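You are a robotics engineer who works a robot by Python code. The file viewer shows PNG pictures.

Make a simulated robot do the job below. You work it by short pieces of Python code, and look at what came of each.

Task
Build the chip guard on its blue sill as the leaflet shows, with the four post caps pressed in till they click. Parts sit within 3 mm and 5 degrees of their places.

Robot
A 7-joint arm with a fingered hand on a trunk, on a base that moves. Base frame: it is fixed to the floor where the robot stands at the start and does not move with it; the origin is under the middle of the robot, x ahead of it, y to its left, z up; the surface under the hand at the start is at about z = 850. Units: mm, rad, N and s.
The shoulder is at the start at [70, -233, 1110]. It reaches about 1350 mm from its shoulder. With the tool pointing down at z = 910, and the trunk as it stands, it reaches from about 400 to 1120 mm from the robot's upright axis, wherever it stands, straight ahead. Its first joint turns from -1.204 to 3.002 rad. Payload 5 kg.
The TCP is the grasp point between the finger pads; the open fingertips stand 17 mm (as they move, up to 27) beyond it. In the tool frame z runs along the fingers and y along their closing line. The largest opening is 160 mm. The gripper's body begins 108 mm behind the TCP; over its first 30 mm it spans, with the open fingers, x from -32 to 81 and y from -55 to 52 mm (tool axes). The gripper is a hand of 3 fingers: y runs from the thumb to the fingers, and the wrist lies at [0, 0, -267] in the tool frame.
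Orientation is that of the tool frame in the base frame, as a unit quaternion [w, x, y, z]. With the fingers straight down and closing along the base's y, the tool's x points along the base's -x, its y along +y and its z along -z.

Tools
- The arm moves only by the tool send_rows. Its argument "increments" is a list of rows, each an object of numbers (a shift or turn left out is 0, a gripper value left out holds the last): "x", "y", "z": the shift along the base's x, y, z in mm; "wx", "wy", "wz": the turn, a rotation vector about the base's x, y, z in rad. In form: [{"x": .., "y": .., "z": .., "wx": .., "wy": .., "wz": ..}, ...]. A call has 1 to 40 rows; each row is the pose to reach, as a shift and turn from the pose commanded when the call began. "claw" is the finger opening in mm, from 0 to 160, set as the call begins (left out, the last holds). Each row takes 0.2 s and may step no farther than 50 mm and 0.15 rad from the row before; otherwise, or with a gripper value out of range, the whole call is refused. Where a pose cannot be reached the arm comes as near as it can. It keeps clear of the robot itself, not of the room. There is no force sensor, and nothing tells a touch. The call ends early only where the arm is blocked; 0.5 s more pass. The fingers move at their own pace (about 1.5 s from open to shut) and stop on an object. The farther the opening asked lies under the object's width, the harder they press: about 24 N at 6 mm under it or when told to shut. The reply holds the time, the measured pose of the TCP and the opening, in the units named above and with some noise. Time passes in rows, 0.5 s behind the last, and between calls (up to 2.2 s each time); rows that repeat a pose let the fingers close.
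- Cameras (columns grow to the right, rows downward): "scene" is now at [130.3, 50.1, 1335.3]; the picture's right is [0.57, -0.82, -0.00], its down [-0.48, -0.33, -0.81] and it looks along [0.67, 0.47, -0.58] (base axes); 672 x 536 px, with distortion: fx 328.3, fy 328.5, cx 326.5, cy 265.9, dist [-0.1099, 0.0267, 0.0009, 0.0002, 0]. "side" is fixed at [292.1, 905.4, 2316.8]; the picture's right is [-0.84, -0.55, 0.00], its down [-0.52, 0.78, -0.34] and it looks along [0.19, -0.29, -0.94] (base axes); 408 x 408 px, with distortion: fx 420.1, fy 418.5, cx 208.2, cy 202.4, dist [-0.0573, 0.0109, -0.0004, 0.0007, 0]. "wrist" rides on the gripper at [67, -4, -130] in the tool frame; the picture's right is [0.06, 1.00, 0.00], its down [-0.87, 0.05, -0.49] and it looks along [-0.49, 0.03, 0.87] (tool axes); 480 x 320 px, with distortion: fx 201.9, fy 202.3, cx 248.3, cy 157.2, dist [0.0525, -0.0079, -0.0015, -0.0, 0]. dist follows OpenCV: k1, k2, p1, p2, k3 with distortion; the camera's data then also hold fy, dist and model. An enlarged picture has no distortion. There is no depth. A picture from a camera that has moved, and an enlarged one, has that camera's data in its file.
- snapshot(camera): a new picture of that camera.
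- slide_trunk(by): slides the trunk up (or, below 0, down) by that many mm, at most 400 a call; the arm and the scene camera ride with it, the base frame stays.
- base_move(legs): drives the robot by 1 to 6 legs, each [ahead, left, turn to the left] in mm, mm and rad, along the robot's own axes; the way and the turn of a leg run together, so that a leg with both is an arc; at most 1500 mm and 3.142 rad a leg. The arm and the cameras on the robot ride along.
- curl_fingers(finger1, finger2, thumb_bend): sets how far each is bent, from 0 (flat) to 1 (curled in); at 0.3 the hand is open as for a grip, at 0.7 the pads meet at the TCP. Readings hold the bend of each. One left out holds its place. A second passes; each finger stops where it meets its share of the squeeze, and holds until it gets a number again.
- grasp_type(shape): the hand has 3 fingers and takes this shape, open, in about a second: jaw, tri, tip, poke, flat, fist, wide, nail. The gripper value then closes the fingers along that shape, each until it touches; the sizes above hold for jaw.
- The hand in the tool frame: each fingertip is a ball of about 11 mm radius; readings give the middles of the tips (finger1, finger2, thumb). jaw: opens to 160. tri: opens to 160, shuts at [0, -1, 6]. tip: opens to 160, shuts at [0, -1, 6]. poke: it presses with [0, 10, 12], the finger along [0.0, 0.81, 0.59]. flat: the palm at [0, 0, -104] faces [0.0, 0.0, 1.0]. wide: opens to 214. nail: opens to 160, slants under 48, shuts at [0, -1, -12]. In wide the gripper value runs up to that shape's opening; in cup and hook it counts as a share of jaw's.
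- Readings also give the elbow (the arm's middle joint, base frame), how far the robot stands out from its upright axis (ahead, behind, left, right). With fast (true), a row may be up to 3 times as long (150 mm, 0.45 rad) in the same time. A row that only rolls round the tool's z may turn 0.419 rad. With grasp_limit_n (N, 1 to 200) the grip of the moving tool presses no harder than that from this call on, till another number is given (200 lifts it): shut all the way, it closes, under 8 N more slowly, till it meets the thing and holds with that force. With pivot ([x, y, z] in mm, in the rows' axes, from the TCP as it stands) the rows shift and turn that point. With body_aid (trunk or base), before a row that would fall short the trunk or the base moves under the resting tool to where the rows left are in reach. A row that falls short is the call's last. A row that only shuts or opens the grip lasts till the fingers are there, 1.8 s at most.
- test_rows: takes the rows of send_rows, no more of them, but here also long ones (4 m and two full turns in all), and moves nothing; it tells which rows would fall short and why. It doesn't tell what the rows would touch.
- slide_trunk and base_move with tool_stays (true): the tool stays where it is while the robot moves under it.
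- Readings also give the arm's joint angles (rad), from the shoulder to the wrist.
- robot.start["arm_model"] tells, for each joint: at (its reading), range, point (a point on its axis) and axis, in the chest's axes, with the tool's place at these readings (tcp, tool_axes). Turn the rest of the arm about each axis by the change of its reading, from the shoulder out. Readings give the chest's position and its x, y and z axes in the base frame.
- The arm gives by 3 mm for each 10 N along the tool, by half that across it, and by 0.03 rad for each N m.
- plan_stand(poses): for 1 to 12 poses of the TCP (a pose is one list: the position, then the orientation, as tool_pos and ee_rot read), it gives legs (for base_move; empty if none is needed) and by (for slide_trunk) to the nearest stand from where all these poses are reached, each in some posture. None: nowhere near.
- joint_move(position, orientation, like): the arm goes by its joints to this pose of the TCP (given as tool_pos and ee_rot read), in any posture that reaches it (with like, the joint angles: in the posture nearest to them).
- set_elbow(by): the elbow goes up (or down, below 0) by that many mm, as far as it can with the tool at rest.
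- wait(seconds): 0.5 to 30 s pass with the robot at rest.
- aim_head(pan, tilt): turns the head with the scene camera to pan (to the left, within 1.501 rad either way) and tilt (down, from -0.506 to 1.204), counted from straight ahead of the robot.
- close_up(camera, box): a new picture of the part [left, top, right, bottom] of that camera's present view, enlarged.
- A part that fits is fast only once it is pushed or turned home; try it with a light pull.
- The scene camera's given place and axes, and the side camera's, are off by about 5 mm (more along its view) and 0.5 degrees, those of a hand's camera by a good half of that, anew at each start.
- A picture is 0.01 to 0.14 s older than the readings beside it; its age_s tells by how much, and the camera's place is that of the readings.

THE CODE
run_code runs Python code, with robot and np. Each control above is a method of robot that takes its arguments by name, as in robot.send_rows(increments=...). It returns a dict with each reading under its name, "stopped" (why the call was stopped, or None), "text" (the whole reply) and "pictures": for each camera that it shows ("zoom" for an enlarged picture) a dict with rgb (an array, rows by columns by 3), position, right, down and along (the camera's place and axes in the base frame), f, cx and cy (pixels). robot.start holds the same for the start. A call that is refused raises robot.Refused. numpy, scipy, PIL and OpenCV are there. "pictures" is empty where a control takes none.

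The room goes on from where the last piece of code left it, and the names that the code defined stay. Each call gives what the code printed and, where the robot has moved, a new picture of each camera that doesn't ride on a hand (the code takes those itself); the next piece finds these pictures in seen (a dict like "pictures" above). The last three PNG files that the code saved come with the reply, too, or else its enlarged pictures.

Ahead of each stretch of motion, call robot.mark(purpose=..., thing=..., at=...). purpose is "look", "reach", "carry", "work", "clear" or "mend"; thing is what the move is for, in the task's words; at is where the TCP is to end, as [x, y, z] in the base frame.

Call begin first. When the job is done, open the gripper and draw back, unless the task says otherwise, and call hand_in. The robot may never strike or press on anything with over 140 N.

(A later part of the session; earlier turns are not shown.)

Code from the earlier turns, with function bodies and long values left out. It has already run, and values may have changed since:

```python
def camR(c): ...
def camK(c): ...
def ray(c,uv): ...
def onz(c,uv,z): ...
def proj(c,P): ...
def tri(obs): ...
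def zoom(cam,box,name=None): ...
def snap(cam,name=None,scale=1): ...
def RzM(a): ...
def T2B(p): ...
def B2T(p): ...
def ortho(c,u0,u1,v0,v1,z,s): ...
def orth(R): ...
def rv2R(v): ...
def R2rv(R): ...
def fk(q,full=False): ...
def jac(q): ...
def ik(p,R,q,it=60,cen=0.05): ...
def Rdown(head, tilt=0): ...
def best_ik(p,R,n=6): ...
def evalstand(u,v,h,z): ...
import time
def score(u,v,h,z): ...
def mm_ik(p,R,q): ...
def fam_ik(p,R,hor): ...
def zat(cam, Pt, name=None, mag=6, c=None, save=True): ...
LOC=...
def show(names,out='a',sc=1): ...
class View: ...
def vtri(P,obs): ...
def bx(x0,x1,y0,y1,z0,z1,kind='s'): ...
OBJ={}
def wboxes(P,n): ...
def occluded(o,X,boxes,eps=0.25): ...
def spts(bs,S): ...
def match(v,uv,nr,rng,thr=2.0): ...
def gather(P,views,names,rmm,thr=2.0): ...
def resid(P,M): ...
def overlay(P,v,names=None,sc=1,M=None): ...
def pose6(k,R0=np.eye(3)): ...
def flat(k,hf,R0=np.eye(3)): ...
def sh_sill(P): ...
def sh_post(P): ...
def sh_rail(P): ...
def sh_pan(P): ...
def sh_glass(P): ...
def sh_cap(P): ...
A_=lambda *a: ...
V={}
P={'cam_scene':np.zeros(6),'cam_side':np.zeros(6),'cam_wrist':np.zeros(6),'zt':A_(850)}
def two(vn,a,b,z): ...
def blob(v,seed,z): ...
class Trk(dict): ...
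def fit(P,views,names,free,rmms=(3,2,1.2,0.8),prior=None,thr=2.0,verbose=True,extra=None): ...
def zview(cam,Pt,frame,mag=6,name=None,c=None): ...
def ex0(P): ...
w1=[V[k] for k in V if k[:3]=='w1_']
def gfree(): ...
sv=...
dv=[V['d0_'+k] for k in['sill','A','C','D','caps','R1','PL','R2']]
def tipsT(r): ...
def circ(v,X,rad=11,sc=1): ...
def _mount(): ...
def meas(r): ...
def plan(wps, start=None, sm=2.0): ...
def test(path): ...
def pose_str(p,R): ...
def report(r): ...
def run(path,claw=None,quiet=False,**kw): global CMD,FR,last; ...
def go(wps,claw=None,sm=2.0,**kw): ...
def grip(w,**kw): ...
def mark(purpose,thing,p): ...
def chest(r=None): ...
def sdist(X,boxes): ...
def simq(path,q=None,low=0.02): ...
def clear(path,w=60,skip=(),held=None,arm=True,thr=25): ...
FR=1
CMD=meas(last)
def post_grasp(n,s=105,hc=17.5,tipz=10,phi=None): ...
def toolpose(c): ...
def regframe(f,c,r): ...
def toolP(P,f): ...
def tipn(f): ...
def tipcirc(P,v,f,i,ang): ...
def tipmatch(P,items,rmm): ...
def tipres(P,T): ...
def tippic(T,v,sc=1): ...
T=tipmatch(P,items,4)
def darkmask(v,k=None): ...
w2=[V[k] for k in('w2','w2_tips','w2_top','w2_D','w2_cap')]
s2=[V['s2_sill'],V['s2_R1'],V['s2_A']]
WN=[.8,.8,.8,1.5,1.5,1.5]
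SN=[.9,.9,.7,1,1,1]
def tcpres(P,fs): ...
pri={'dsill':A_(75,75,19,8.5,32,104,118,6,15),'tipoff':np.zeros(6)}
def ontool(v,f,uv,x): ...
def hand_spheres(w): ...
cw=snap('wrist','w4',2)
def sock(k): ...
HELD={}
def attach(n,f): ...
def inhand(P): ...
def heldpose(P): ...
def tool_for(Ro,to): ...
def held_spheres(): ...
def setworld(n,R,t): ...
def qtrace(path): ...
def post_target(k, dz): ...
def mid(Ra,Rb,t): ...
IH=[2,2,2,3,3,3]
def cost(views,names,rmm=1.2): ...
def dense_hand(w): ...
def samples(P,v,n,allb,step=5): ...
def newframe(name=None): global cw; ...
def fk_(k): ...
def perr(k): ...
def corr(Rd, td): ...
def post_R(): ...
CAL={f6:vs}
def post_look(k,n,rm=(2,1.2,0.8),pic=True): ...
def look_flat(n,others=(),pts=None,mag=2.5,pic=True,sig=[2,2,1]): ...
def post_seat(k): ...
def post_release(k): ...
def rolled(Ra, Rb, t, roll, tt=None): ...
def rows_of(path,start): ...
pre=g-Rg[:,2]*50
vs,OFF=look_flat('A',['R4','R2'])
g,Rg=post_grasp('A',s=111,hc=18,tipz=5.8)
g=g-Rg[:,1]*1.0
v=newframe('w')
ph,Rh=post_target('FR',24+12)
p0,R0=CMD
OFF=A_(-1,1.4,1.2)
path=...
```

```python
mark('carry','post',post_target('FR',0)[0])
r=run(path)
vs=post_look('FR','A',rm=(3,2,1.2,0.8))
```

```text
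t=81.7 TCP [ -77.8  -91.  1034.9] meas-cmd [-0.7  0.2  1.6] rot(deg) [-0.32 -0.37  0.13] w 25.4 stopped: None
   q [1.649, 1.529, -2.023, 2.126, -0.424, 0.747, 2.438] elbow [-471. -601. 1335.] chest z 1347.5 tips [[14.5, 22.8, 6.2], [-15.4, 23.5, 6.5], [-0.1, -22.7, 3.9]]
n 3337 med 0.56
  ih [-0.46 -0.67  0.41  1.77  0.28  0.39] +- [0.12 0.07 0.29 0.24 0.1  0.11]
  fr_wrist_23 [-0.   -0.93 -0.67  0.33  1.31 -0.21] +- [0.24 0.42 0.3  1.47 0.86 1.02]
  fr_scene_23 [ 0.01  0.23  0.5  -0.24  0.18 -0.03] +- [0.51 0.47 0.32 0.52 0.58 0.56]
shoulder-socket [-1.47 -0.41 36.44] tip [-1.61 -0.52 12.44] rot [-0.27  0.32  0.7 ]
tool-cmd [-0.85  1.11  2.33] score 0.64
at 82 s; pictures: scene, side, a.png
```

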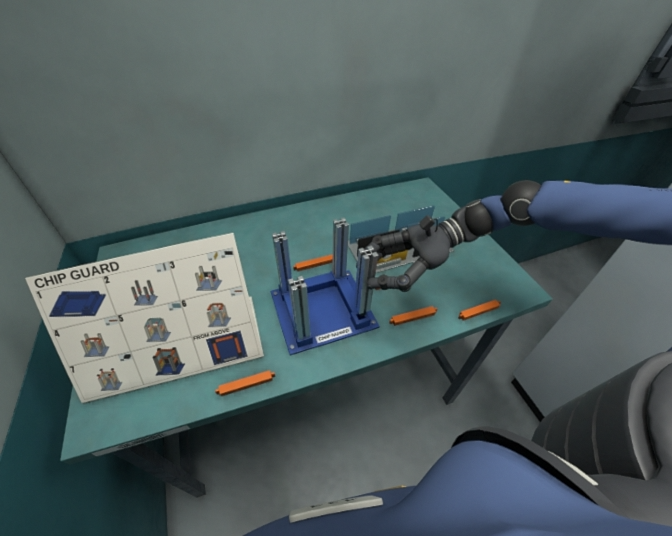

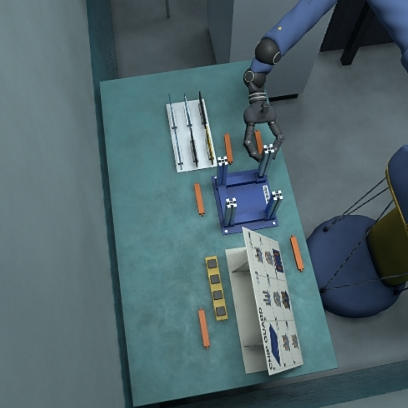

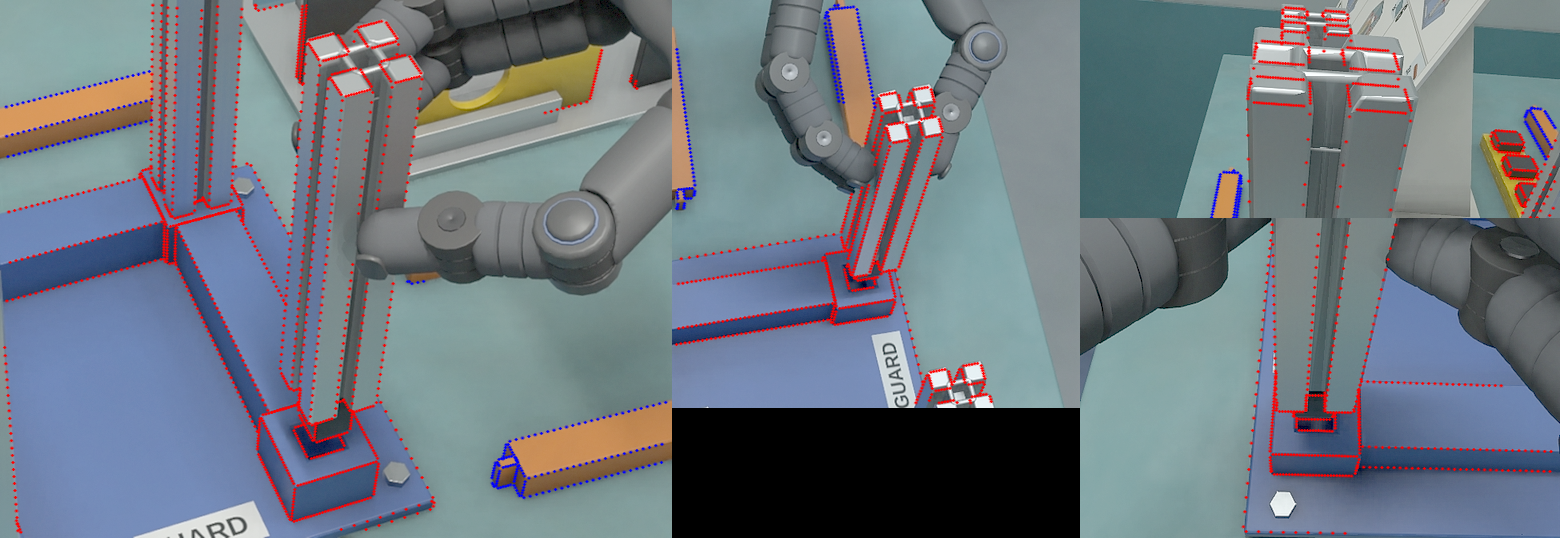

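```python
ih0=P['ih'].copy(); best=None
for dx in(0,1.0,2.0):
    P['ih']=ih0+A_(dx*.94,0,-dx*.34,0,0,0)
    fit(P,vs,['A','sill','R1','R5'],{'ih':IH,fk_('wrist'):[2,2,2,4,4,4],fk_('scene'):SN},rmms=(1.2,0.8),verbose=False,extra=lambda P:tcpres(P,[FR]))
    c_=cost(vs,['A']); print(P['ih'],round(c_,3)); perr('FR')
    if best is None or c_>best[0]: best=(c_,{k:v.copy() for k,v in P.items()})
P.update(best[1]); CAL[FR]=vs
r=post_seat('FR')
vs=post_look('FR','A')
```

```text
[-0.47 -0.63  0.41  1.57  0.27  0.49] 0.64
shoulder-socket [-1.47 -0.44 36.46] tip [-1.62 -0.55 12.46] rot [-0.28  0.35  0.47]
[ 1.36 -0.6  -0.47  1.77  0.19  0.45] 0.685
shoulder-socket [-1.55 -0.37 37.29] tip [-1.72 -0.48 13.29] rot [-0.25  0.4   0.69]
[ 1.5  -0.55 -0.71  1.62  0.24  0.52] 0.691
shoulder-socket [-1.57 -0.37 37.34] tip [-1.74 -0.47 13.34] rot [-0.23  0.41  0.53]
t=83.9 TCP [-79.4 -89.7 998.4] meas-cmd [-3.   1.6  4.9] rot(deg) [ 0.21 -0.18  0.11] w 25.5 stopped: None
   q [1.581, 1.501, -2.047, 2.093, -0.358, 0.737, 2.396] elbow [-459. -600. 1333.] chest z 1348.4 tips [[14.5, 22.8, 6.2], [-15.4, 23.5, 6.5], [-0.1, -22.7, 3.9]]
n 3305 med 0.63
  ih [ 1.68 -0.44 -0.75  1.34 -0.07  0.48] +- [0.09 0.07 0.24 0.22 0.09 0.1 ]
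  fr_wrist_24 [ 1.09  0.24 -0.37 -1.15  1.84  0.28] +- [0.25 0.36 0.28 1.32 0.97 1.06]
  fr_scene_24 [ 0.01  0.16  0.52 -0.19  0.23  0.19] +- [0.53 0.48 0.32 0.53 0.59 0.57]
shoulder-socket [-0.1   0.35 -0.  ] tip [ -0.09   0.35 -24.  ] rot [-0.01 -0.04 -0.21]
tool-cmd [-1.16  1.78  3.17] score 0.67
at 84 s; pictures: scene, side, a.png
```

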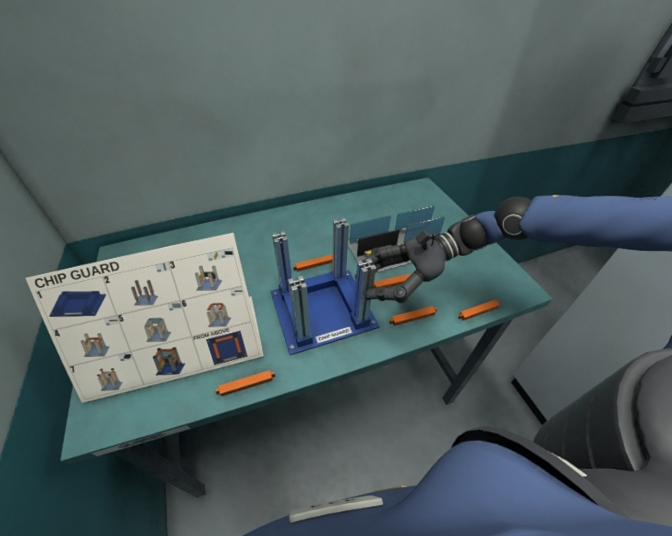

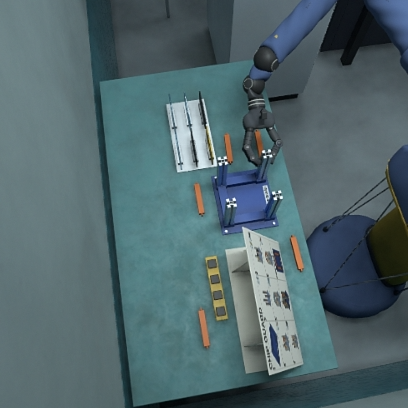

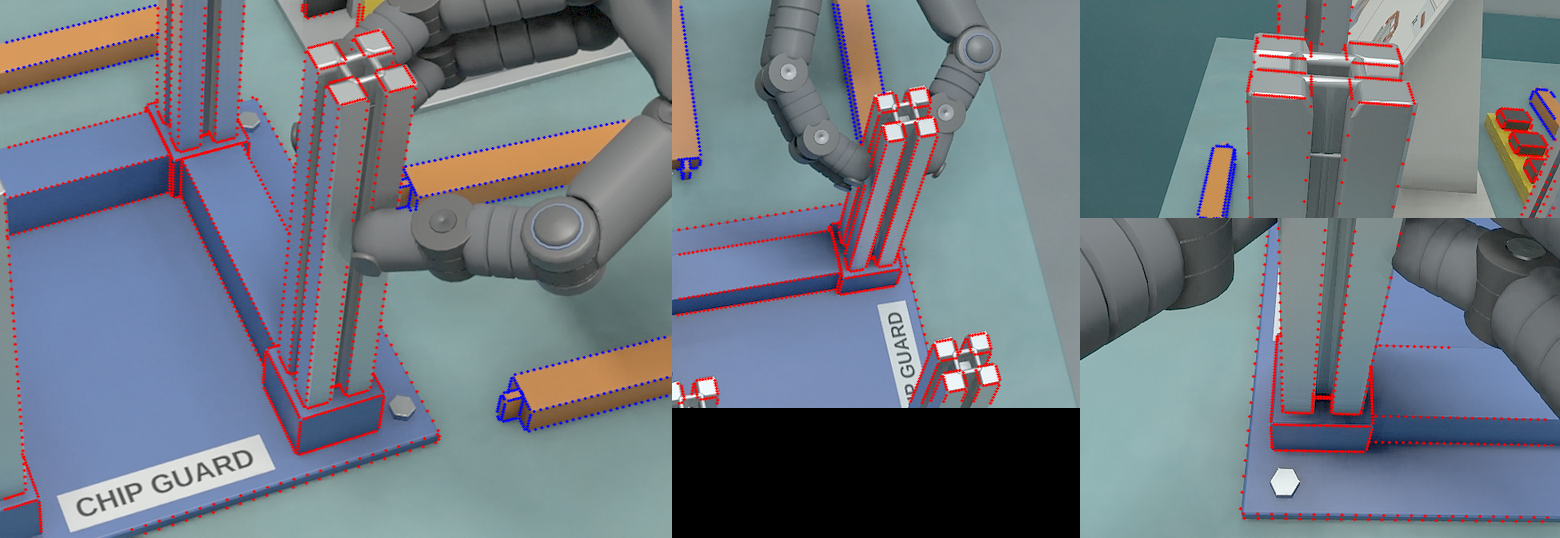

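```python
post_release('FR')
top=sock('FR')+A_(0,0,180)
a=zview('wrist',top,FR,4,c=cw); b=zview('scene',top,FR,18); c_=zview('scene',sock('FL')+A_(0,0,180),FR,18)
show([overlay(P,a,names=['sill'],sc=2)],'a'); show([overlay(P,b,names=['sill']),overlay(P,c_,names=['sill'])],'b')
```

```text
t=85.1 TCP [-78.6 -90.1 994.2] meas-cmd [-2.3  1.2  0.7] rot(deg) [-0.11 -0.07 -0.02] w 55.5 stopped: None
   q [1.58, 1.499, -2.047, 2.093, -0.356, 0.735, 2.396] elbow [-456. -601. 1332.] chest z 1348.3 tips [[15.0, 38.1, 6.0], [-15.3, 37.8, 6.9], [0.0, -40.1, 4.8]]
n 3335 med 0.61
  wA [-77.26 -80.54 884.01   0.1    0.1   -0.09] +- [0.12 0.12 0.22 0.06 0.06 0.24]
  fr_wrist_25 [-0.24 -0.56 -0.28 -0.5   2.4   0.23] +- [0.23 0.42 0.29 1.69 0.93 1.15]
  fr_scene_25 [ 0.05  0.39  0.65 -0.42  0.33  0.1 ] +- [0.53 0.47 0.32 0.52 0.6  0.57]
[-0.03  0.34 -0.01]
at 85 s; pictures: scene, side, a.png, b.png
```

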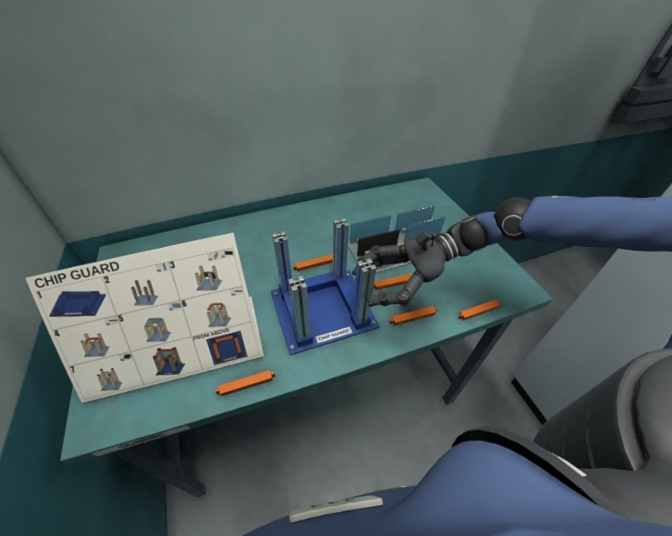

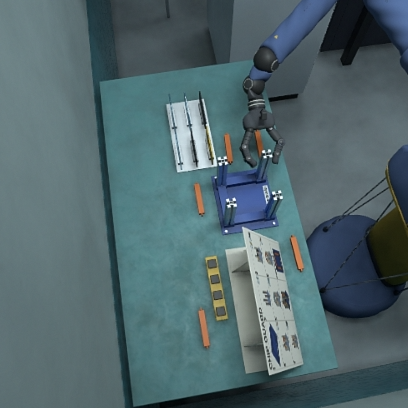

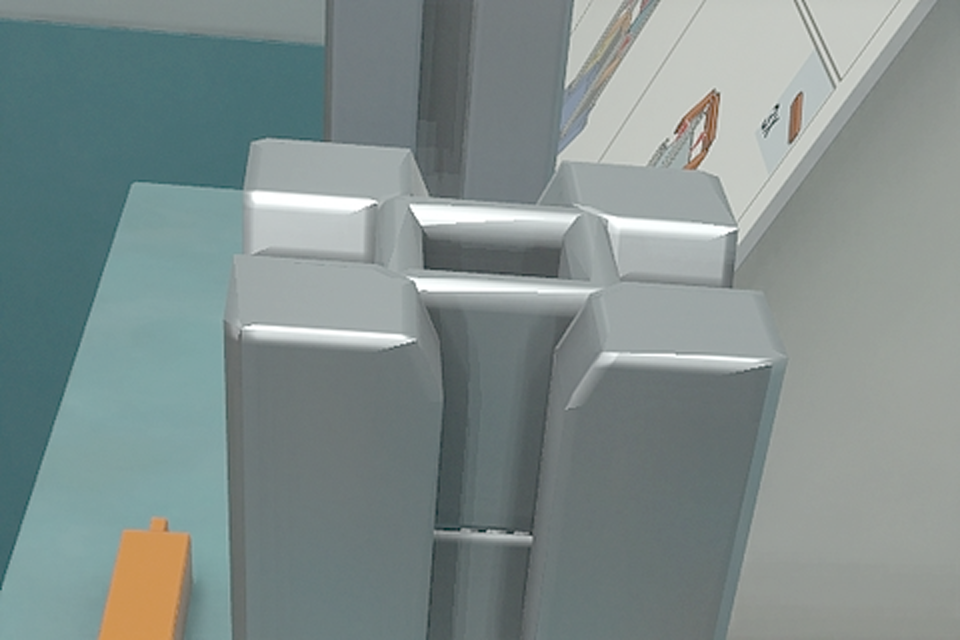

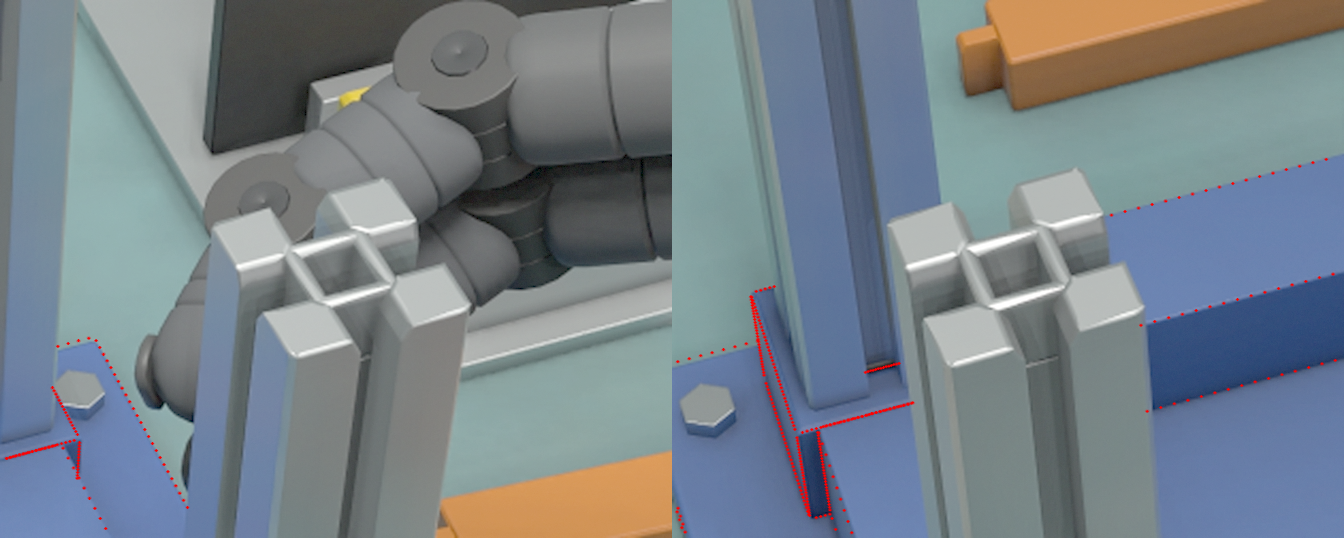

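```python
stat=['sill','R1','R2','R3','R4','R5','R6','Y','K1','K2','G1','G2','G3','c1','c2','c3','c4']
views=[]
for v_ in sv+dv+w1+[V['w0']]+w2+s2: v_.only=stat; views.append(v_)
placed={6:[],8:['C'],9:['C'],12:['C'],14:['C','D'],15:['C','D'],17:['C','D'],19:['C','D','B'],20:['C','D','B'],23:['C','D','B'],25:['C','D','B','A']}
CAL[25]+= [zview('scene',[0,0,1040],25,4.5),zview('side',[0,0,1050],25,6),zview('scene',LOC['R4'],25,6)]
for f_,pl in placed.items():
    for v_ in CAL[f_]:
        if f_ in(12,17,23) and v_.cam!='wrist': continue
        v_.only=(stat if f_ not in(6,12,17,23) else ['sill','R1','R5','R6'])+(pl if f_ in(8,14,19,25) else []); views.append(v_)
f=gfree()
for n in 'ABCD': f.pop(n); f['w'+n]=[3,3,3,.5,.5,1]
f['dpost']=[.3,.3,0,.5,0,0]
frs=sorted(set((v_.cam,v_.frame) for v_ in views if v_.cam!='side'))
for c_,f_ in frs: f['fr_%s_%d'%(c_,f_)]=[.7,.7,.7,1.7,1.7,1.7] if c_=='wrist' else [.5,.5,.5,.5,.5,.5]
f.update(rtip=1,tipoff=[0.2,0.7,0.7,0.2,0.7,0.7])
wf=[f_ for c_,f_ in frs if c_=='wrist' and f_>0]
Pold={k:v.copy() for k,v in P.items()}
t=time.time()
M=fit(P,views,stat+list('ABCD'),f,rmms=(1.2,0.8),prior=pri,verbose=1,extra=lambda P:np.r_[tipres(P,T),tcpres(P,wf)]); print(time.time()-t)
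for f_ in wf: print(f_,P['fr_wrist_%d'%f_])
for k,n in dict(BL='C',FL='D',BR='B',FR='A').items(): print(k,P['w'+n][:3]-sock(k),P['w'+n][3:])
```

```text
n 39447 med 0.45
  sill [-3.27 -5.25  0.74] +- [0.22 0.34 0.04]
  R1 [-149.35  222.6    91.01] +- [0.3  0.39 0.07]
  R2 [-106.1  -220.93   87.47] +- [0.23 0.38 0.07]
  R3 [  16.61 -225.35   86.42] +- [0.23 0.35 0.07]
  R4 [-148.82 -399.61   90.8 ] +- [0.29 0.41 0.06]
  R5 [160.66 -36.03  90.8 ] +- [0.22 0.33 0.06]
  R6 [216.14 423.34  90.46] +- [0.39 0.4  0.1 ]
  Y [  89.41 -234.14   90.7 ] +- [0.24 0.34 0.09]
  K1 [ 149.4  -233.45   90.68] +- [0.24 0.34 0.09]
  K2 [  91.42 -394.18   90.77] +- [0.27 0.37 0.1 ]
  G1 [ 209.43 -232.71   90.76] +- [0.25 0.35 0.09]
  G2 [ 151.33 -393.45   90.78] +- [0.32 0.38 0.14]
  G3 [ 211.43 -392.77   90.77] +- [0.32 0.37 0.14]
  c1 [153.95 214.17   1.02] +- [0.3  0.33 0.44]
  c2 [155.16 269.38   1.35] +- [0.33 0.35 0.62]
  c3 [152.75 324.32   0.55] +- [0.36 0.36 0.71]
  c4 [152.11 379.19   0.5 ] +- [0.39 0.37 0.75]
  dsill [ 74.99  75.01  18.93   8.91  32.59 104.06 117.79   6.    14.73] +- [0.02 0.02 0.02 0.12 0.08 0.05 0.05 0.08 0.02]
  dpost [ 14.84   3.24   7.   183.2    8.04  23.38] +- [0.02 0.02 0.18]
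  drail [58.76  9.8   7.33 67.12  2.16 -7.48  7.86] +- [0.05 0.02 0.03 0.08 0.05 0.17 0.1 ]
  dpan [67.26  2.15 69.02] +- [0.08 0.04 0.16]
  dglass [67.29  2.34 79.06] +- [0.1  0.05 0.17]
  hrack [4.94] +- [0.17]
  htray [14.16] +- [0.22]
  dcap [14.84  9.7 ] +- [0.05 0.21]
  zt [851.01] +- [0.38]
  base0 [-0.15  0.03  0.42  0.09  0.2   0.45] +- [0.5  0.58 0.44 0.5  0.48 0.58]
  cam_scene [ 5.36  3.36 -0.72 -1.74 -2.25 -0.56] +- [0.67 0.45 0.41 0.41 0.61 0.51]
  cam_side [-2.04 -1.44  1.73 -0.58 -3.14  6.27] +- [1.02 0.93 0.56 0.55 0.66 0.6 ]
  cam_wrist [ 1.76 -0.27  1.15 -0.81  0.15 -3.76] +- [0.23 0.22 0.47 0.66 0.62 0.75]
  wA [-77.55 -80.94 883.58   0.04   0.04   0.24] +- [0.23 0.37 0.42 0.05 0.05 0.19]
  wB [ 72.4  -79.06 883.56   0.01   0.03  -0.39] +- [0.23 0.33 0.41 0.05 0.05 0.19]
  wC [ 70.57  70.6  884.11  -0.08   0.05  -0.89] +- [0.25 0.33 0.41 0.04 0.05 0.15]
  wD [-79.2   68.83 883.95  -0.02   0.1    1.38] +- [0.25 0.36 0.41 0.04 0.05 0.15]
  rtip [10.37 11.66] +- [0.34 0.4 ]
  tipoff [ 0.    0.02  0.2  -0.02 -0.12 -0.23] +- [0.18 0.41 0.5  0.19 0.46 0.52]
78.21257615089417
1 [ 0.11 -0.47 -0.   -0.16  0.34  0.82]
2 [-0.23  0.56 -0.07  0.93  0.2   0.26]
6 [-0.22 -0.   -0.23 -0.65  0.68 -1.07]
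8 [ 0.16  0.6  -0.18  0.11 -0.54 -0.28]
9 [ 0.58 -0.82 -0.52 -0.77 -0.46  0.02]
12 [-0.47 -0.02  0.1   0.32 -0.31  0.26]
14 [-0.17 -0.25  0.42 -0.27  1.68 -0.94]
15 [-0.69  0.02 -0.06  1.05  0.52  0.18]
17 [ 0.57 -0.59  0.91 -0.74  0.43 -0.31]
19 [-0.6  -0.46 -1.32 -1.1   0.14  0.21]
20 [-0.12  0.27  0.35  0.14 -0.58  0.2 ]
23 [-0.15  0.11 -0.35  0.62  0.55  0.35]
25 [-0.83 -0.54 -0.58 -0.87 -0.3  -0.  ]
BL [-0.19 -0.11  0.51] [-0.08  0.05 -0.89]
FL [0.03 0.05 0.34] [-0.02  0.1   1.38]
BR [-0.3   0.22 -0.04] [ 0.01  0.03 -0.39]
FR [-0.25  0.27 -0.02] [0.04 0.04 0.24]
at 85 s; pictures: 337_zoom.png, 339_zoom.png, 341_zoom.png
```

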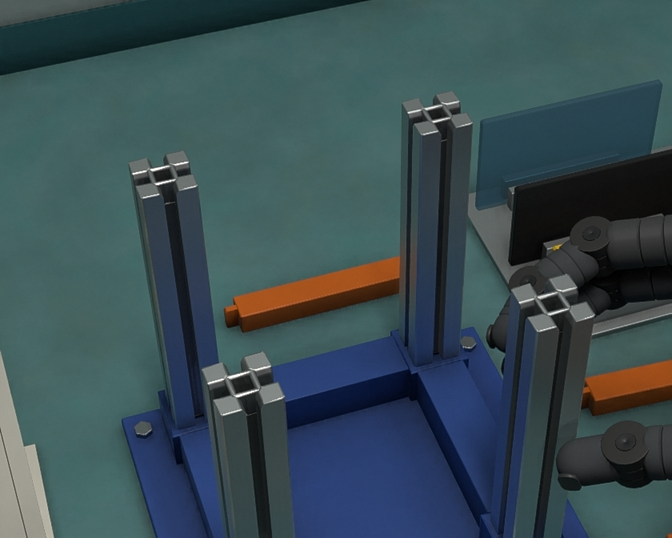

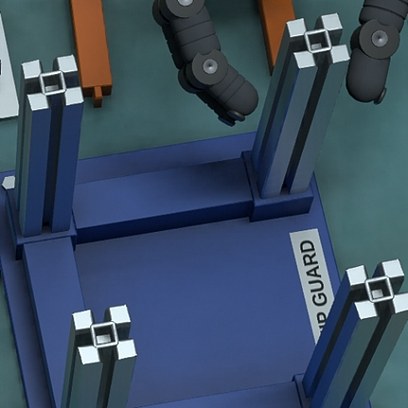

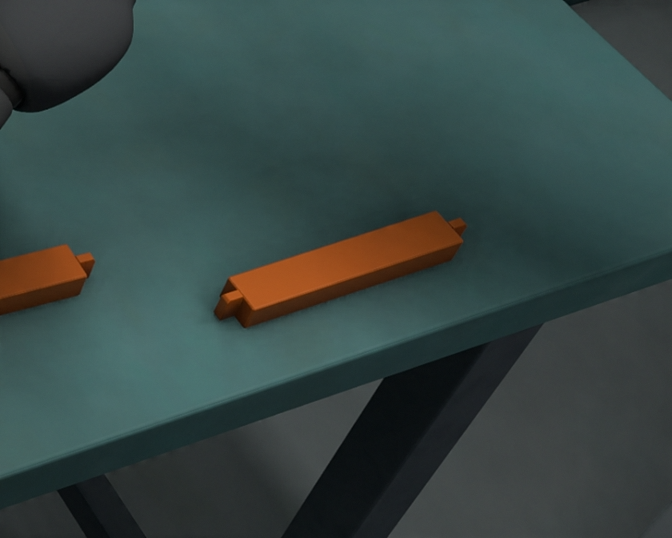

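```python
lib7=r'''
WALL={'L':('D','C'),'B':('C','B'),'R':('A','B')}
def ptop(n,dz=0):
    R,t=OBJ[n][1](P); return t+R@A_(0,0,P['dpost'][3]+dz)
def wall(k,z=None):
    # middle and heading of the gap between two posts at height z
    a,b=WALL[k]; z=ptop(a)[2] if z is None else z
    pa,pb=[ptop(n,z-ptop(n)[2]) for n in(a,b)]; d=pb-pa
    return (pa+pb)/2,np.degrees(np.arctan2(d[1],d[0]))
ZS=lambda:P['zt'][0]+P['dsill'][4]
def near_yaw(yaw,ref): return yaw+180*np.round((ref-yaw)/180)
def pan_grasp(n,head,tilt=10,depth=11,pre=-2.5):
    R,t=OBJ[n][1](P); h=P['dglass' if n[0]=='G' else 'dpan'][2]+0.5
    Rg=Rdown(near_yaw(P[n][2],head))@rv2R([np.radians(pre),0,0])@rv2R([0,np.radians(tilt),0])
    return t+A_(0,0,h-depth)-Rg@A_(0,0,5.5),Rg
def wall_target(k,head,z):
    # tool pose that puts the held part's origin at height z in the wall
    c,yaw=wall(k); best=None
    for a in(0,180):
        p,R=tool_for(RzM(np.radians(yaw+a)),A_(c[0],c[1],z)); s=R[:2,0]@A_(np.cos(np.radians(head)),np.sin(np.radians(head)))
        if best is None or s>best[0]: best=(s,p,R)
    return best[1],best[2]
'''
open('lib7.py','w').write(lib7); exec(lib7)
a=zview('scene',[58,170,1117],FR,12); b=zview('side',[58,170,1117],FR,10); c_=zview('scene',[-85,178,852],FR,12)
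show([overlay(P,x,names=['sill']) for x in(a,b)],'a'); show([overlay(P,c_,names=['sill'])],'b'); LV=(a,b,c_)
p0,R0=CMD
for head,hw in((90,180),(-90,0)):
    g,Rg=pan_grasp('Y',head); c,yaw=wall('L')
    path=plan([(p0-R0[:,2]*55,R0,30),(g+A_(-20,0,90),rolled(R0,Rg,0.5,0 if head==90 else -180)),(g+A_(0,0,50),Rg),(g,Rg),(g+A_(0,0,200),Rg),(c+A_(0,0,80),Rdown(hw,10)),(c+A_(0,0,-120),Rdown(hw,10))])
    print(qtrace(path)[::5]); print(test(path))
```

```text
[[   1.58    1.5    -2.05    2.07   -0.36    0.76    2.39 -458.87 -604.79 1328.73    0.  ]
 [   1.77    1.38   -1.95    1.83   -0.92    0.65    2.21 -390.69 -589.07 1359.43    0.  ]
 [   1.83    1.14   -2.02    1.85   -1.19    0.16    2.3  -272.24 -535.59 1398.29    0.  ]
 [   2.03    1.12   -1.94    1.87   -1.42    0.3     2.3  -281.76 -531.65 1455.59    0.  ]
 [   2.04    0.95   -1.92    1.96   -1.43    0.41    1.93 -213.45 -473.72 1497.45    0.  ]
 [   2.05    0.7    -1.88    2.02   -1.42    0.49    1.54 -132.82 -370.17 1543.3     0.  ]
 [   1.86    0.6    -1.96    2.03   -1.29    0.29    1.43  -74.39 -320.62 1470.26    0.  ]]
every row is in reach
[[   1.58    1.5    -2.05    2.07   -0.36    0.75    2.39 -458.8  -604.78 1328.73    0.  ]
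 [   1.7     1.45   -2.      1.92   -0.74    0.86    1.87 -426.37 -598.63 1343.11    0.  ]
 [   1.84    1.3    -2.04    1.81   -1.04    0.74    1.17 -351.57 -574.95 1378.79    0.  ]
 [   1.94    1.22   -2.1     1.78   -1.11    0.52    0.6  -318.42 -558.22 1409.65    0.  ]
 [   2.      1.02   -2.21    1.73   -1.25    0.46    0.02 -236.09 -502.65 1456.82    0.  ]
 [   2.03    0.88   -2.31    1.8    -1.28    0.25   -0.45 -187.72 -453.34 1493.19    0.  ]
 [   2.08    0.85   -2.34    1.87   -1.3     0.14   -0.64 -182.36 -439.41 1515.82    0.  ]
 [   2.26    0.81   -2.27    1.98   -1.4     0.26   -0.82 -209.34 -425.81 1588.43    0.  ]
 [   2.27    0.71   -2.17    2.17   -1.28    0.22   -1.15 -186.3  -380.99 1618.39    0.  ]
 [   2.23    0.6    -2.09    2.26   -1.16    0.17   -1.5  -148.92 -324.08 1628.64    0.  ]
 [   1.97    0.54   -2.21    2.23   -1.05   -0.15   -1.52  -76.21 -296.68 1518.47    0.  ]]
every row is in reach
at 85 s; pictures: scene, side, a.png, b.png
```

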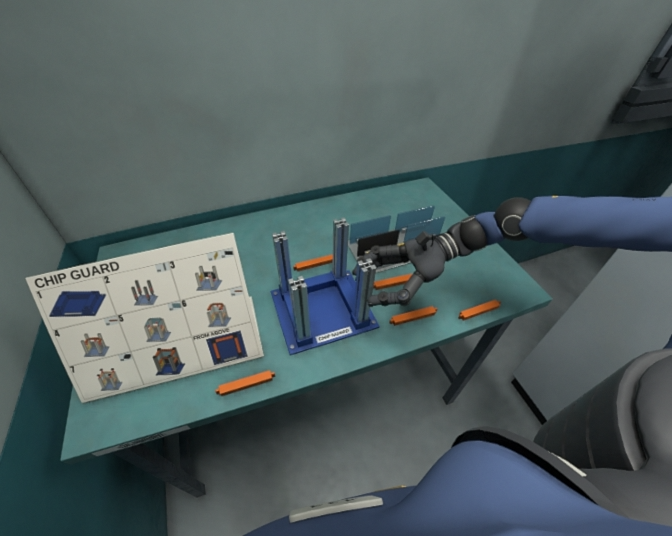

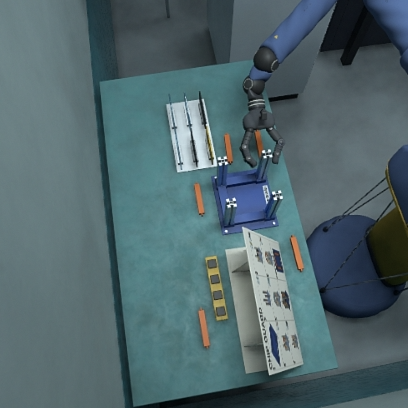

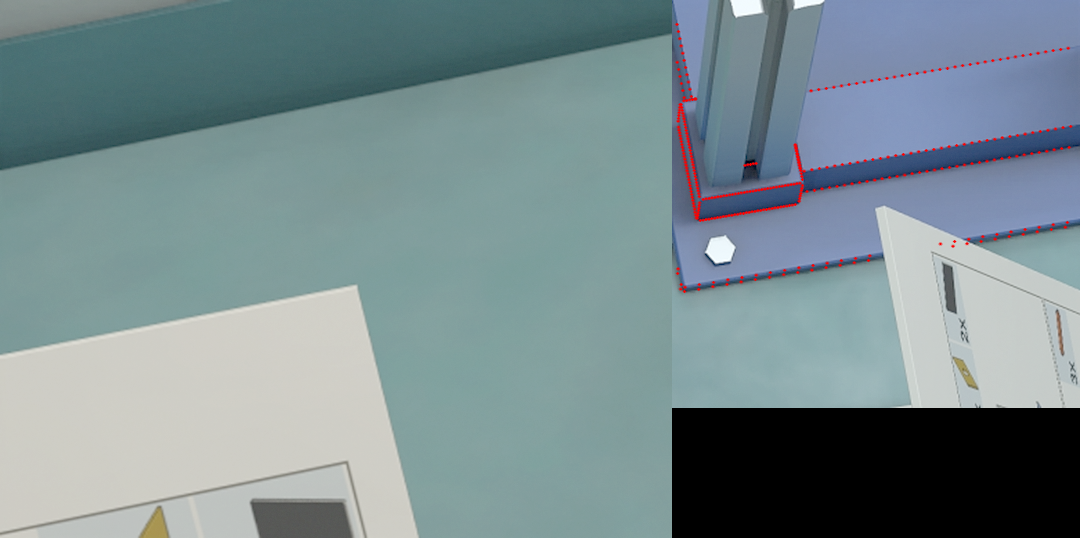

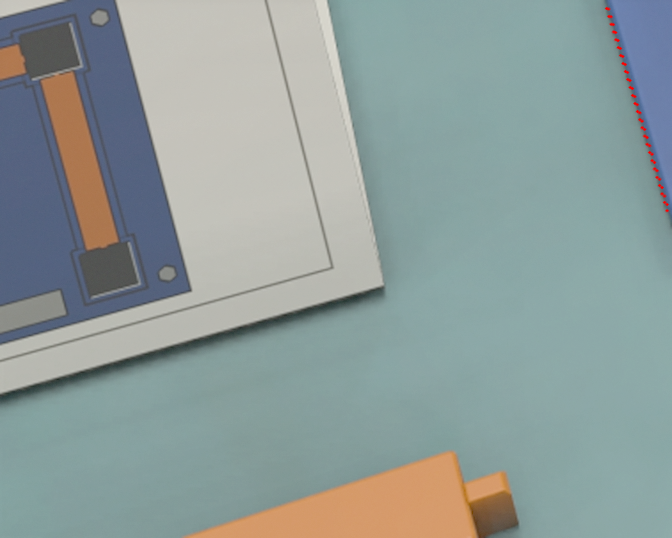

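```python
tc,e=vtri(P,[(LV[0],(357,287)),(LV[1],(212,207))]); bc=LV[2].onz(P,(383,287),854)[0]; print(tc,e,bc)
la=np.arctan2(tc[0]-bc[0],tc[2]-bc[2]); LL=np.linalg.norm(tc-bc); Rl=RzM(np.radians(0.74))@rv2R([0,la,0]); bc0=bc.copy()
OBJ['leaf']=(lambda P:[bx(0,4,-0.5,420,-2,LL+1,'o')],lambda P:(Rl,bc0))
OBJ['leafbase']=(lambda P:[bx(0,196,0,420,0,3,'o')],lambda P:(RzM(np.radians(0.74)),A_(bc0[0],bc0[1],851)))
OBJ['rack']=(lambda P:[bx(u-10,u+10,v-45,v+45,0,20,'o') for u in(0,60,120) for v in(0,-160)],lambda P:(RzM(np.radians(0.74)),A_(89.4,-234.1,851)))
OFF=A_(-1.2,1.3,1.0)
g,Rg=pan_grasp('Y',90); pre=g+A_(0,0,40)
path=plan([(p0-R0[:,2]*50,R0,30),(pre-OFF+A_(-25,0,45),rolled(R0,Rg,0.8,0)),(pre-OFF,Rg,25)])
print(clear(path,56,thr=50)); print(test(path))
mark('reach','yellow panel',g)
r=run(path[:4],quiet=True) if False else None
```

```text
[  56.48  168.45 1114.79] [0.29 0.29] [-93.23 170.74 854.  ]
12 rows; near: {('hand', 'A'): (12.3, 0), ('hand', 'Y'): (33.2, 11), ('hand', 'K1'): (22.7, 11)}
   sim q [ 1.82  1.14 -1.99  1.85 -1.22  0.15  2.3 ] elbow [-271. -535. 1398.] maxerr 0.000
every row is in reach
at 85 s; pictures: scene, side
```

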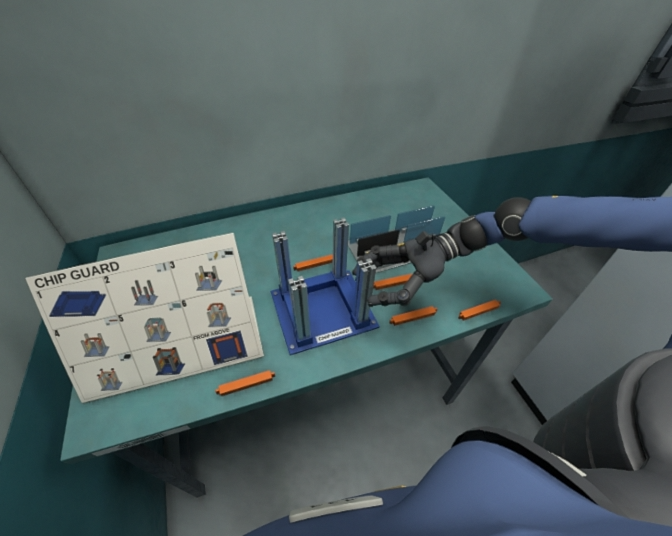

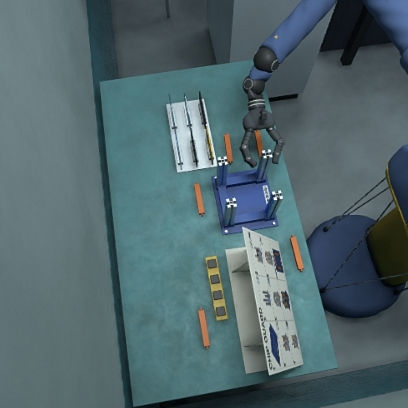

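```python
r=run(path)
def lookpts(n):
    R,t=OBJ[n][1](P); h=70 if n[0] in'YKG' else 0
    return [t+R@A_(45,0,h*0.7),t+R@A_(-45,0,h*0.7)]
vs,OFF=look_flat('Y',['K1','K2','R3','G1'],pts=lookpts('Y'))
```

```text
t=88.0 TCP [  89.7 -235.9  959.6] meas-cmd [-0.6  0.5  0.7] rot(deg) [ 0.08 -0.05 -0.05] w 55.7 stopped: None
   q [1.899, 1.134, -2.077, 1.869, -1.183, 0.166, 2.32] elbow [-270. -529. 1418.] chest z 1348.5 tips [[15.0, 38.1, 6.0], [-14.8, 39.0, 6.6], [0.0, -40.1, 4.8]]
n 651 med 0.57
  fr_wrist_26 [ 0.04 -0.88  0.1  -0.78 -0.59 -0.28] +- [0.34 0.38 0.22 1.7  1.41 0.87]
  Y [  89.59 -234.14   90.64] +- [0.13 0.35 0.1 ]
moved [ 0.18 -0.   -0.06] tool-cmd [-1.4   0.32  1.11] [ 0.07 -0.05  0.13] score 0.78
at 88 s; pictures: scene, side, a.png
```

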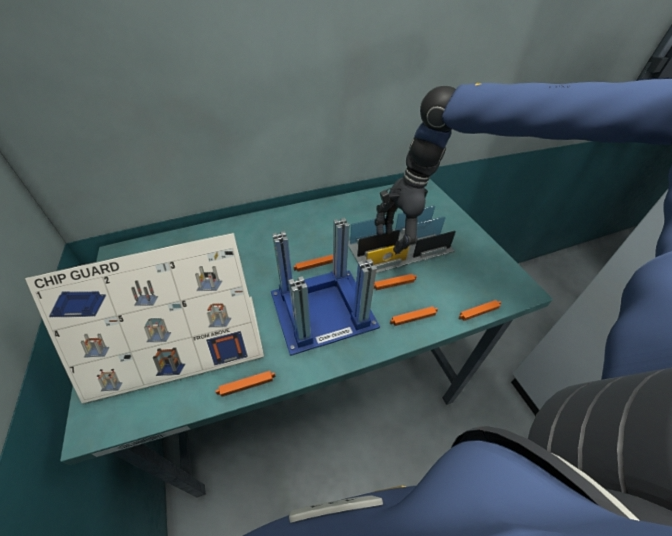

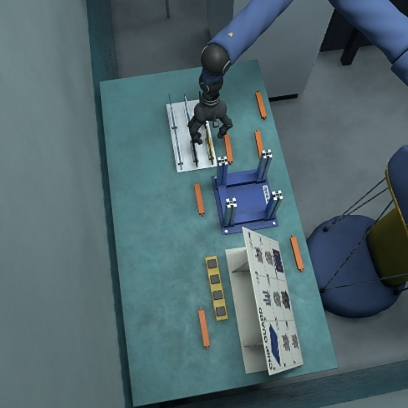

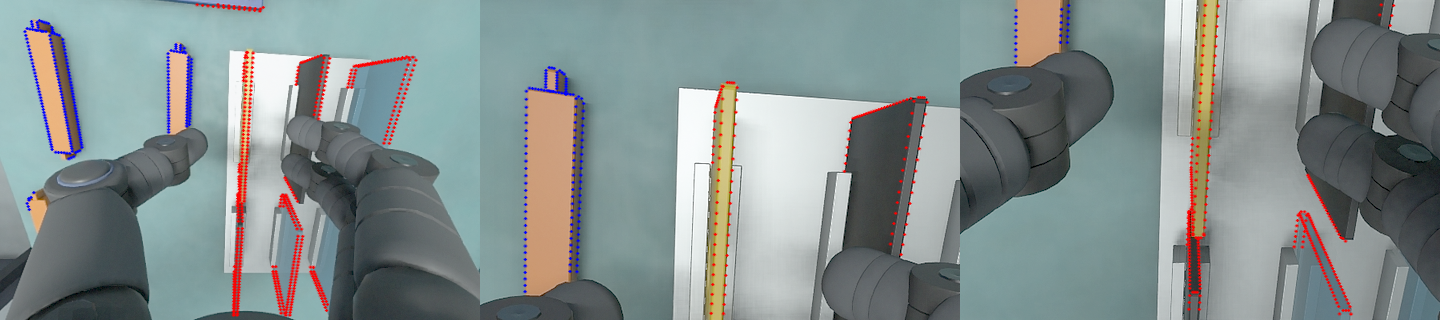

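```python
g,Rg=pan_grasp('Y',90,depth=10)
r=go([(g-OFF,Rg,14)],claw=24)
r=run([CMD]*2,0)
v=newframe('w')
vs=[v]+[zview('wrist',x,FR,2.5,c=cw) for x in lookpts('Y')]
fit(P,vs,['K1','K2','R3','G1','R2'],{fk_('wrist'):WN},rmms=(2,1),verbose=2,extra=lambda P:tcpres(P,[FR]))
print(toolP(P,FR)[0]-g)
attach('Y',FR)
vs+=[zview('scene',lookpts('Y')[0],FR,6),zview('side',lookpts('Y')[0],FR,6)]
fit(P,vs,['Y'],{'ih':IH},rmms=(2,1.2,0.8)); Ro,to=heldpose(P); print(np.degrees(R2rv(Ro)),to)
show([overlay(P,x) for x in vs[1:4]],'a')
```

```text
t=89.2 TCP [  89.9 -233.4  921.1] meas-cmd [-0.9  2.   1.3] rot(deg) [-0.07  0.01  0.01] w 23.6 stopped: None
   q [1.833, 1.124, -2.079, 1.854, -1.133, 0.129, 2.309] elbow [-269. -526. 1398.] chest z 1348.6 tips [[15.7, 21.6, 5.9], [-15.2, 21.0, 6.0], [0.2, -21.8, 3.8]]
t=90.8 TCP [  90.1 -233.3  921. ] meas-cmd [-0.7  2.1  1.2] rot(deg) [-0.07  0.01  0.01] w 2.1 stopped: None
   q [1.833, 1.126, -2.079, 1.854, -1.131, 0.127, 2.309] elbow [-269. -526. 1398.] chest z 1348.5 tips [[15.3, 10.0, 6.3], [-15.3, 10.1, 6.2], [-0.4, -11.2, 4.1]]
n 521 med 0.37
  fr_wrist_28 [-0.48  0.13 -0.39 -0.11 -0.03 -0.05] +- [0.21 0.25 0.14 1.29 0.89 0.73]
[ 0.36  0.71 -0.45]
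n 392 med 0.59
  ih [-0.47 -0.44 -0.66  0.41  0.14  0.1 ] +- [0.24 0.07 0.27 0.18 0.37 0.09]
[ 0.45  0.22 90.62] [  88.69 -234.58  856.5 ]
at 91 s; pictures: scene, side, w.png, a.png
```

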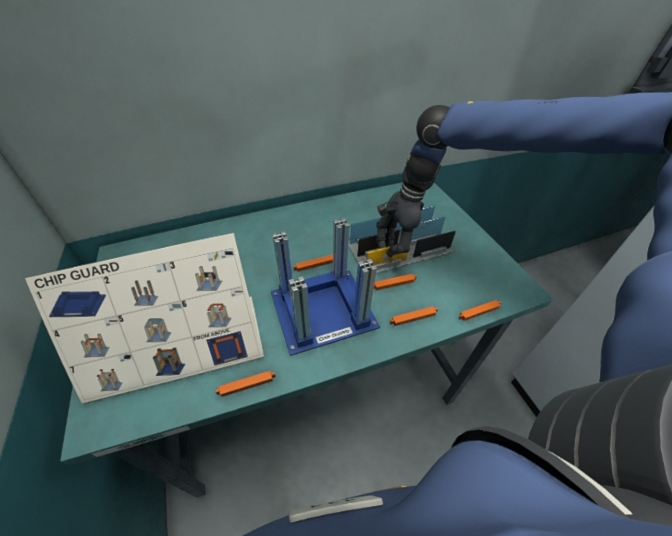

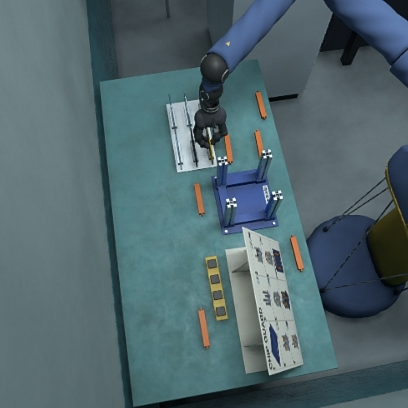

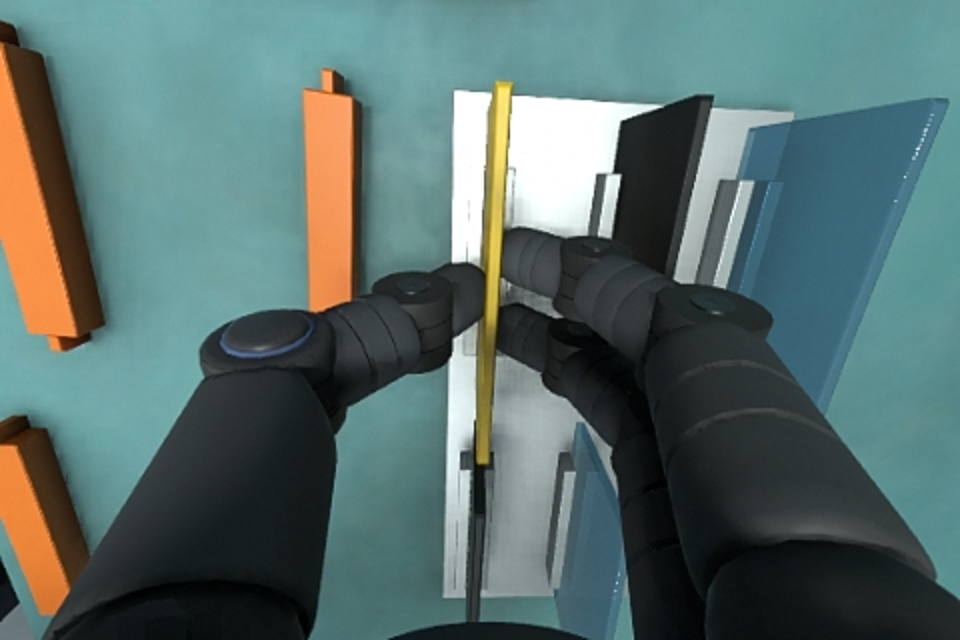

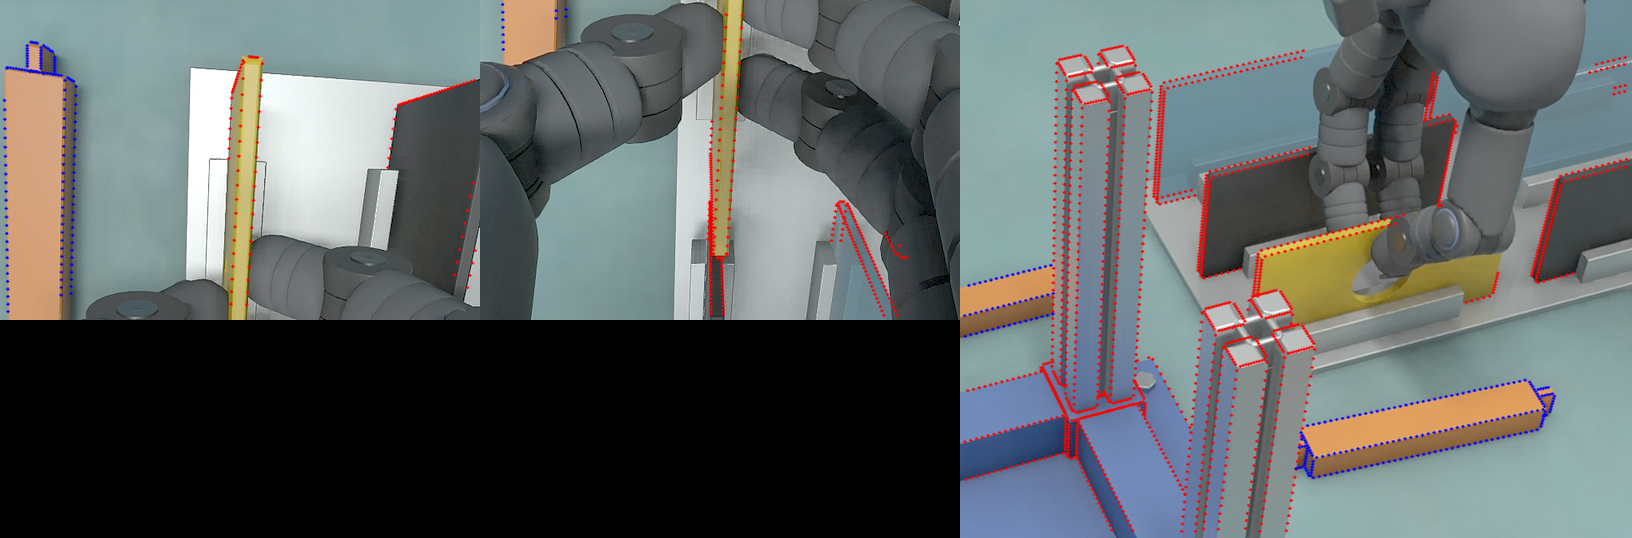

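```python
ZT=ptop('A')[2]; print(ZT)
ph,Rh=wall_target('L',180,ZT+10); p0,R0=CMD; OFF=A_(-1.1,1.3,1.2)
path=plan([(p0+A_(0,0,30),R0,15),(p0+A_(-10,20,150),mid(R0,Rh,0.3),40),([35,-120,ph[2]+25],mid(R0,Rh,0.7),40),(ph-OFF+A_(0,-10,18),Rh,40),(ph-OFF,Rh,15)])
print(clear(path,3,skip=('Y',),held=held_spheres(),thr=40)); print(test(path))
lib8=r'''
def werr(k):
    Ro,to=heldpose(P); c,yaw=wall(k); Rw=RzM(np.radians(yaw)); n=HELD['n']; s=np.sign(Ro[:,0]@Rw[:,0]); Rd=Rw@RzM(0 if s>0 else np.pi)
    h0=-P['drail'][2] if n[0]=='R' else 0
    E=np.array([Rw.T@(to+Ro@A_(s*x,0,h0)-c) for x in(-67.3,67.3)])-A_([-67.3,0,0],[67.3,0,0])
    print('bottom corners (along, across, over post top):',E[0],E[1],'rot (wall axes)',np.degrees(Rw.T@R2rv(Ro@Rd.T)),'gap',np.linalg.norm(ptop(WALL[k][0])-ptop(WALL[k][1])).round(2))
    return Rd,c
def wall_look(k,rm=(3,2,1.2,0.8),pic=True,starts=((0,0,0,0,0,0),),posts=False,extra_names=()):
    n=HELD['n']; v=newframe(); Ro,to=heldpose(P); h=0 if n[0]=='R' else 25
    ends=[to+Ro@A_(x,0,h) for x in(-60,60)]; ends.sort(key=lambda e:np.linalg.norm(e-v.pose(P)[1]))
    vs=[zview('scene',to+Ro@A_(0,0,h),FR,6),zview('side',to+Ro@A_(0,0,h),FR,6)]+[zview('wrist',e,FR,3,c=cw) for e in ends]+[v,zview('scene',[-10,0,900],FR,5)]
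    st=['sill','A','B','C','D']+list(extra_names); ex=lambda P:tcpres(P,[FR])
    fit(P,vs,st,{fk_('wrist'):[1.5,1.5,1.5,3,3,3],fk_('scene'):[.6]*6},rmms=(2.5,1.5,1),verbose=False,extra=ex)
    ih0=P['ih'].copy(); best=None
    for s in starts:
        P['ih']=ih0+np.array(s,float); fit(P,vs,[n],{'ih':[1.5,1.5,1.5,5,3,3]},rmms=rm,verbose=False); c_=cost(vs,[n])
        if len(starts)>1: print('  start',s,P['ih'],round(c_,3))
        if best is None or c_>best[0]: best=(c_,P['ih'].copy())
    P['ih']=best[1]
    fr={'ih':[1.5,1.5,1.5,5,3,3],fk_('wrist'):[1.5,1.5,1.5,3,3,3],fk_('scene'):[.6]*6}
    if posts: fr.update({'w'+m:[.1,.1,0,.15,.15,.3] for m in WALL[k]})
    fit(P,vs,st+[n],fr,rmms=(1,0.8),verbose=2,extra=ex)
    werr(k); print('tool-cmd',toolP(P,FR)[0]-CMD[0],'score',round(cost(vs,[n]),2))
    if pic: show([overlay(P,x) for x in vs[:2]]+[np.vstack([overlay(P,vs[2])[25:294],overlay(P,vs[3])[25:294]])],'a')
    return vs
'''
open('lib8.py','w').write(lib8); exec(lib8)
mark('carry','yellow panel',wall_target('L',180,ZS())[0])
r=run(path)
vs=wall_look('L',starts=[(0,0,0,a,0,0) for a in(-3,0,3)])
```

```text
1066.7772420771844
19 rows; near: {('hand', 'K1'): (17.0, 0), ('hand', 'rack'): (34.2, 0), ('held', 'K2'): (23.9, 0), ('held', 'rack'): (-11.5, 0), ('held', 'table'): (8.4, 0), ('held', 'B'): (32.7, 12), ('held', 'C'): (8.4, 18), ('held', 'D'): (8.6, 18)}
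   sim q [ 2.07  0.64 -1.91  2.04 -1.34  0.51  1.4 ] elbow [-120. -340. 1560.] maxerr 0.000
every row is in reach
t=95.1 TCP [  -4.3   69.5 1138.6] meas-cmd [-1.   0.4 -0.9] rot(deg) [ 0.1   0.05 -0.08] w 2.1 stopped: None
   q [2.199, 0.606, -2.075, 2.066, -1.192, 0.564, 1.433] elbow [-141. -321. 1614.] chest z 1345.0 tips [[15.3, 10.0, 6.3], [-15.3, 10.1, 6.2], [-0.4, -11.2, 4.1]]
  start (0, 0, 0, -3, 0, 0) [-0.48  0.58 -1.96 -3.05  0.56 -1.01] 0.55
  start (0, 0, 0, 0, 0, 0) [-0.43 -0.3  -1.48  1.51  0.3  -0.14] 0.792
  start (0, 0, 0, 3, 0, 0) [-0.43 -0.3  -1.48  1.51  0.3  -0.14] 0.794
n 4668 med 0.59
  ih [-0.38 -0.32 -1.61  1.5   0.26 -0.15] +- [0.23 0.07 0.44 0.11 0.31 0.08]
  fr_wrist_29 [-0.3   0.05  1.92 -0.51  0.54  0.72] +- [0.19 0.3  0.29 0.98 0.7  0.76]
  fr_scene_29 [ 0.1  -0.13  0.23  0.12  0.12 -0.16] +- [0.22 0.31 0.24 0.37 0.28 0.31]
bottom corners (along, across, over post top): [-0.16 -1.99 10.15] [-0.17 -0.93  9.54] rot (wall axes) [-0.8   0.26  0.45] gap 149.64
tool-cmd [-1.06  0.57  0.44] score 0.8
at 95 s; pictures: scene, side, a.png
```

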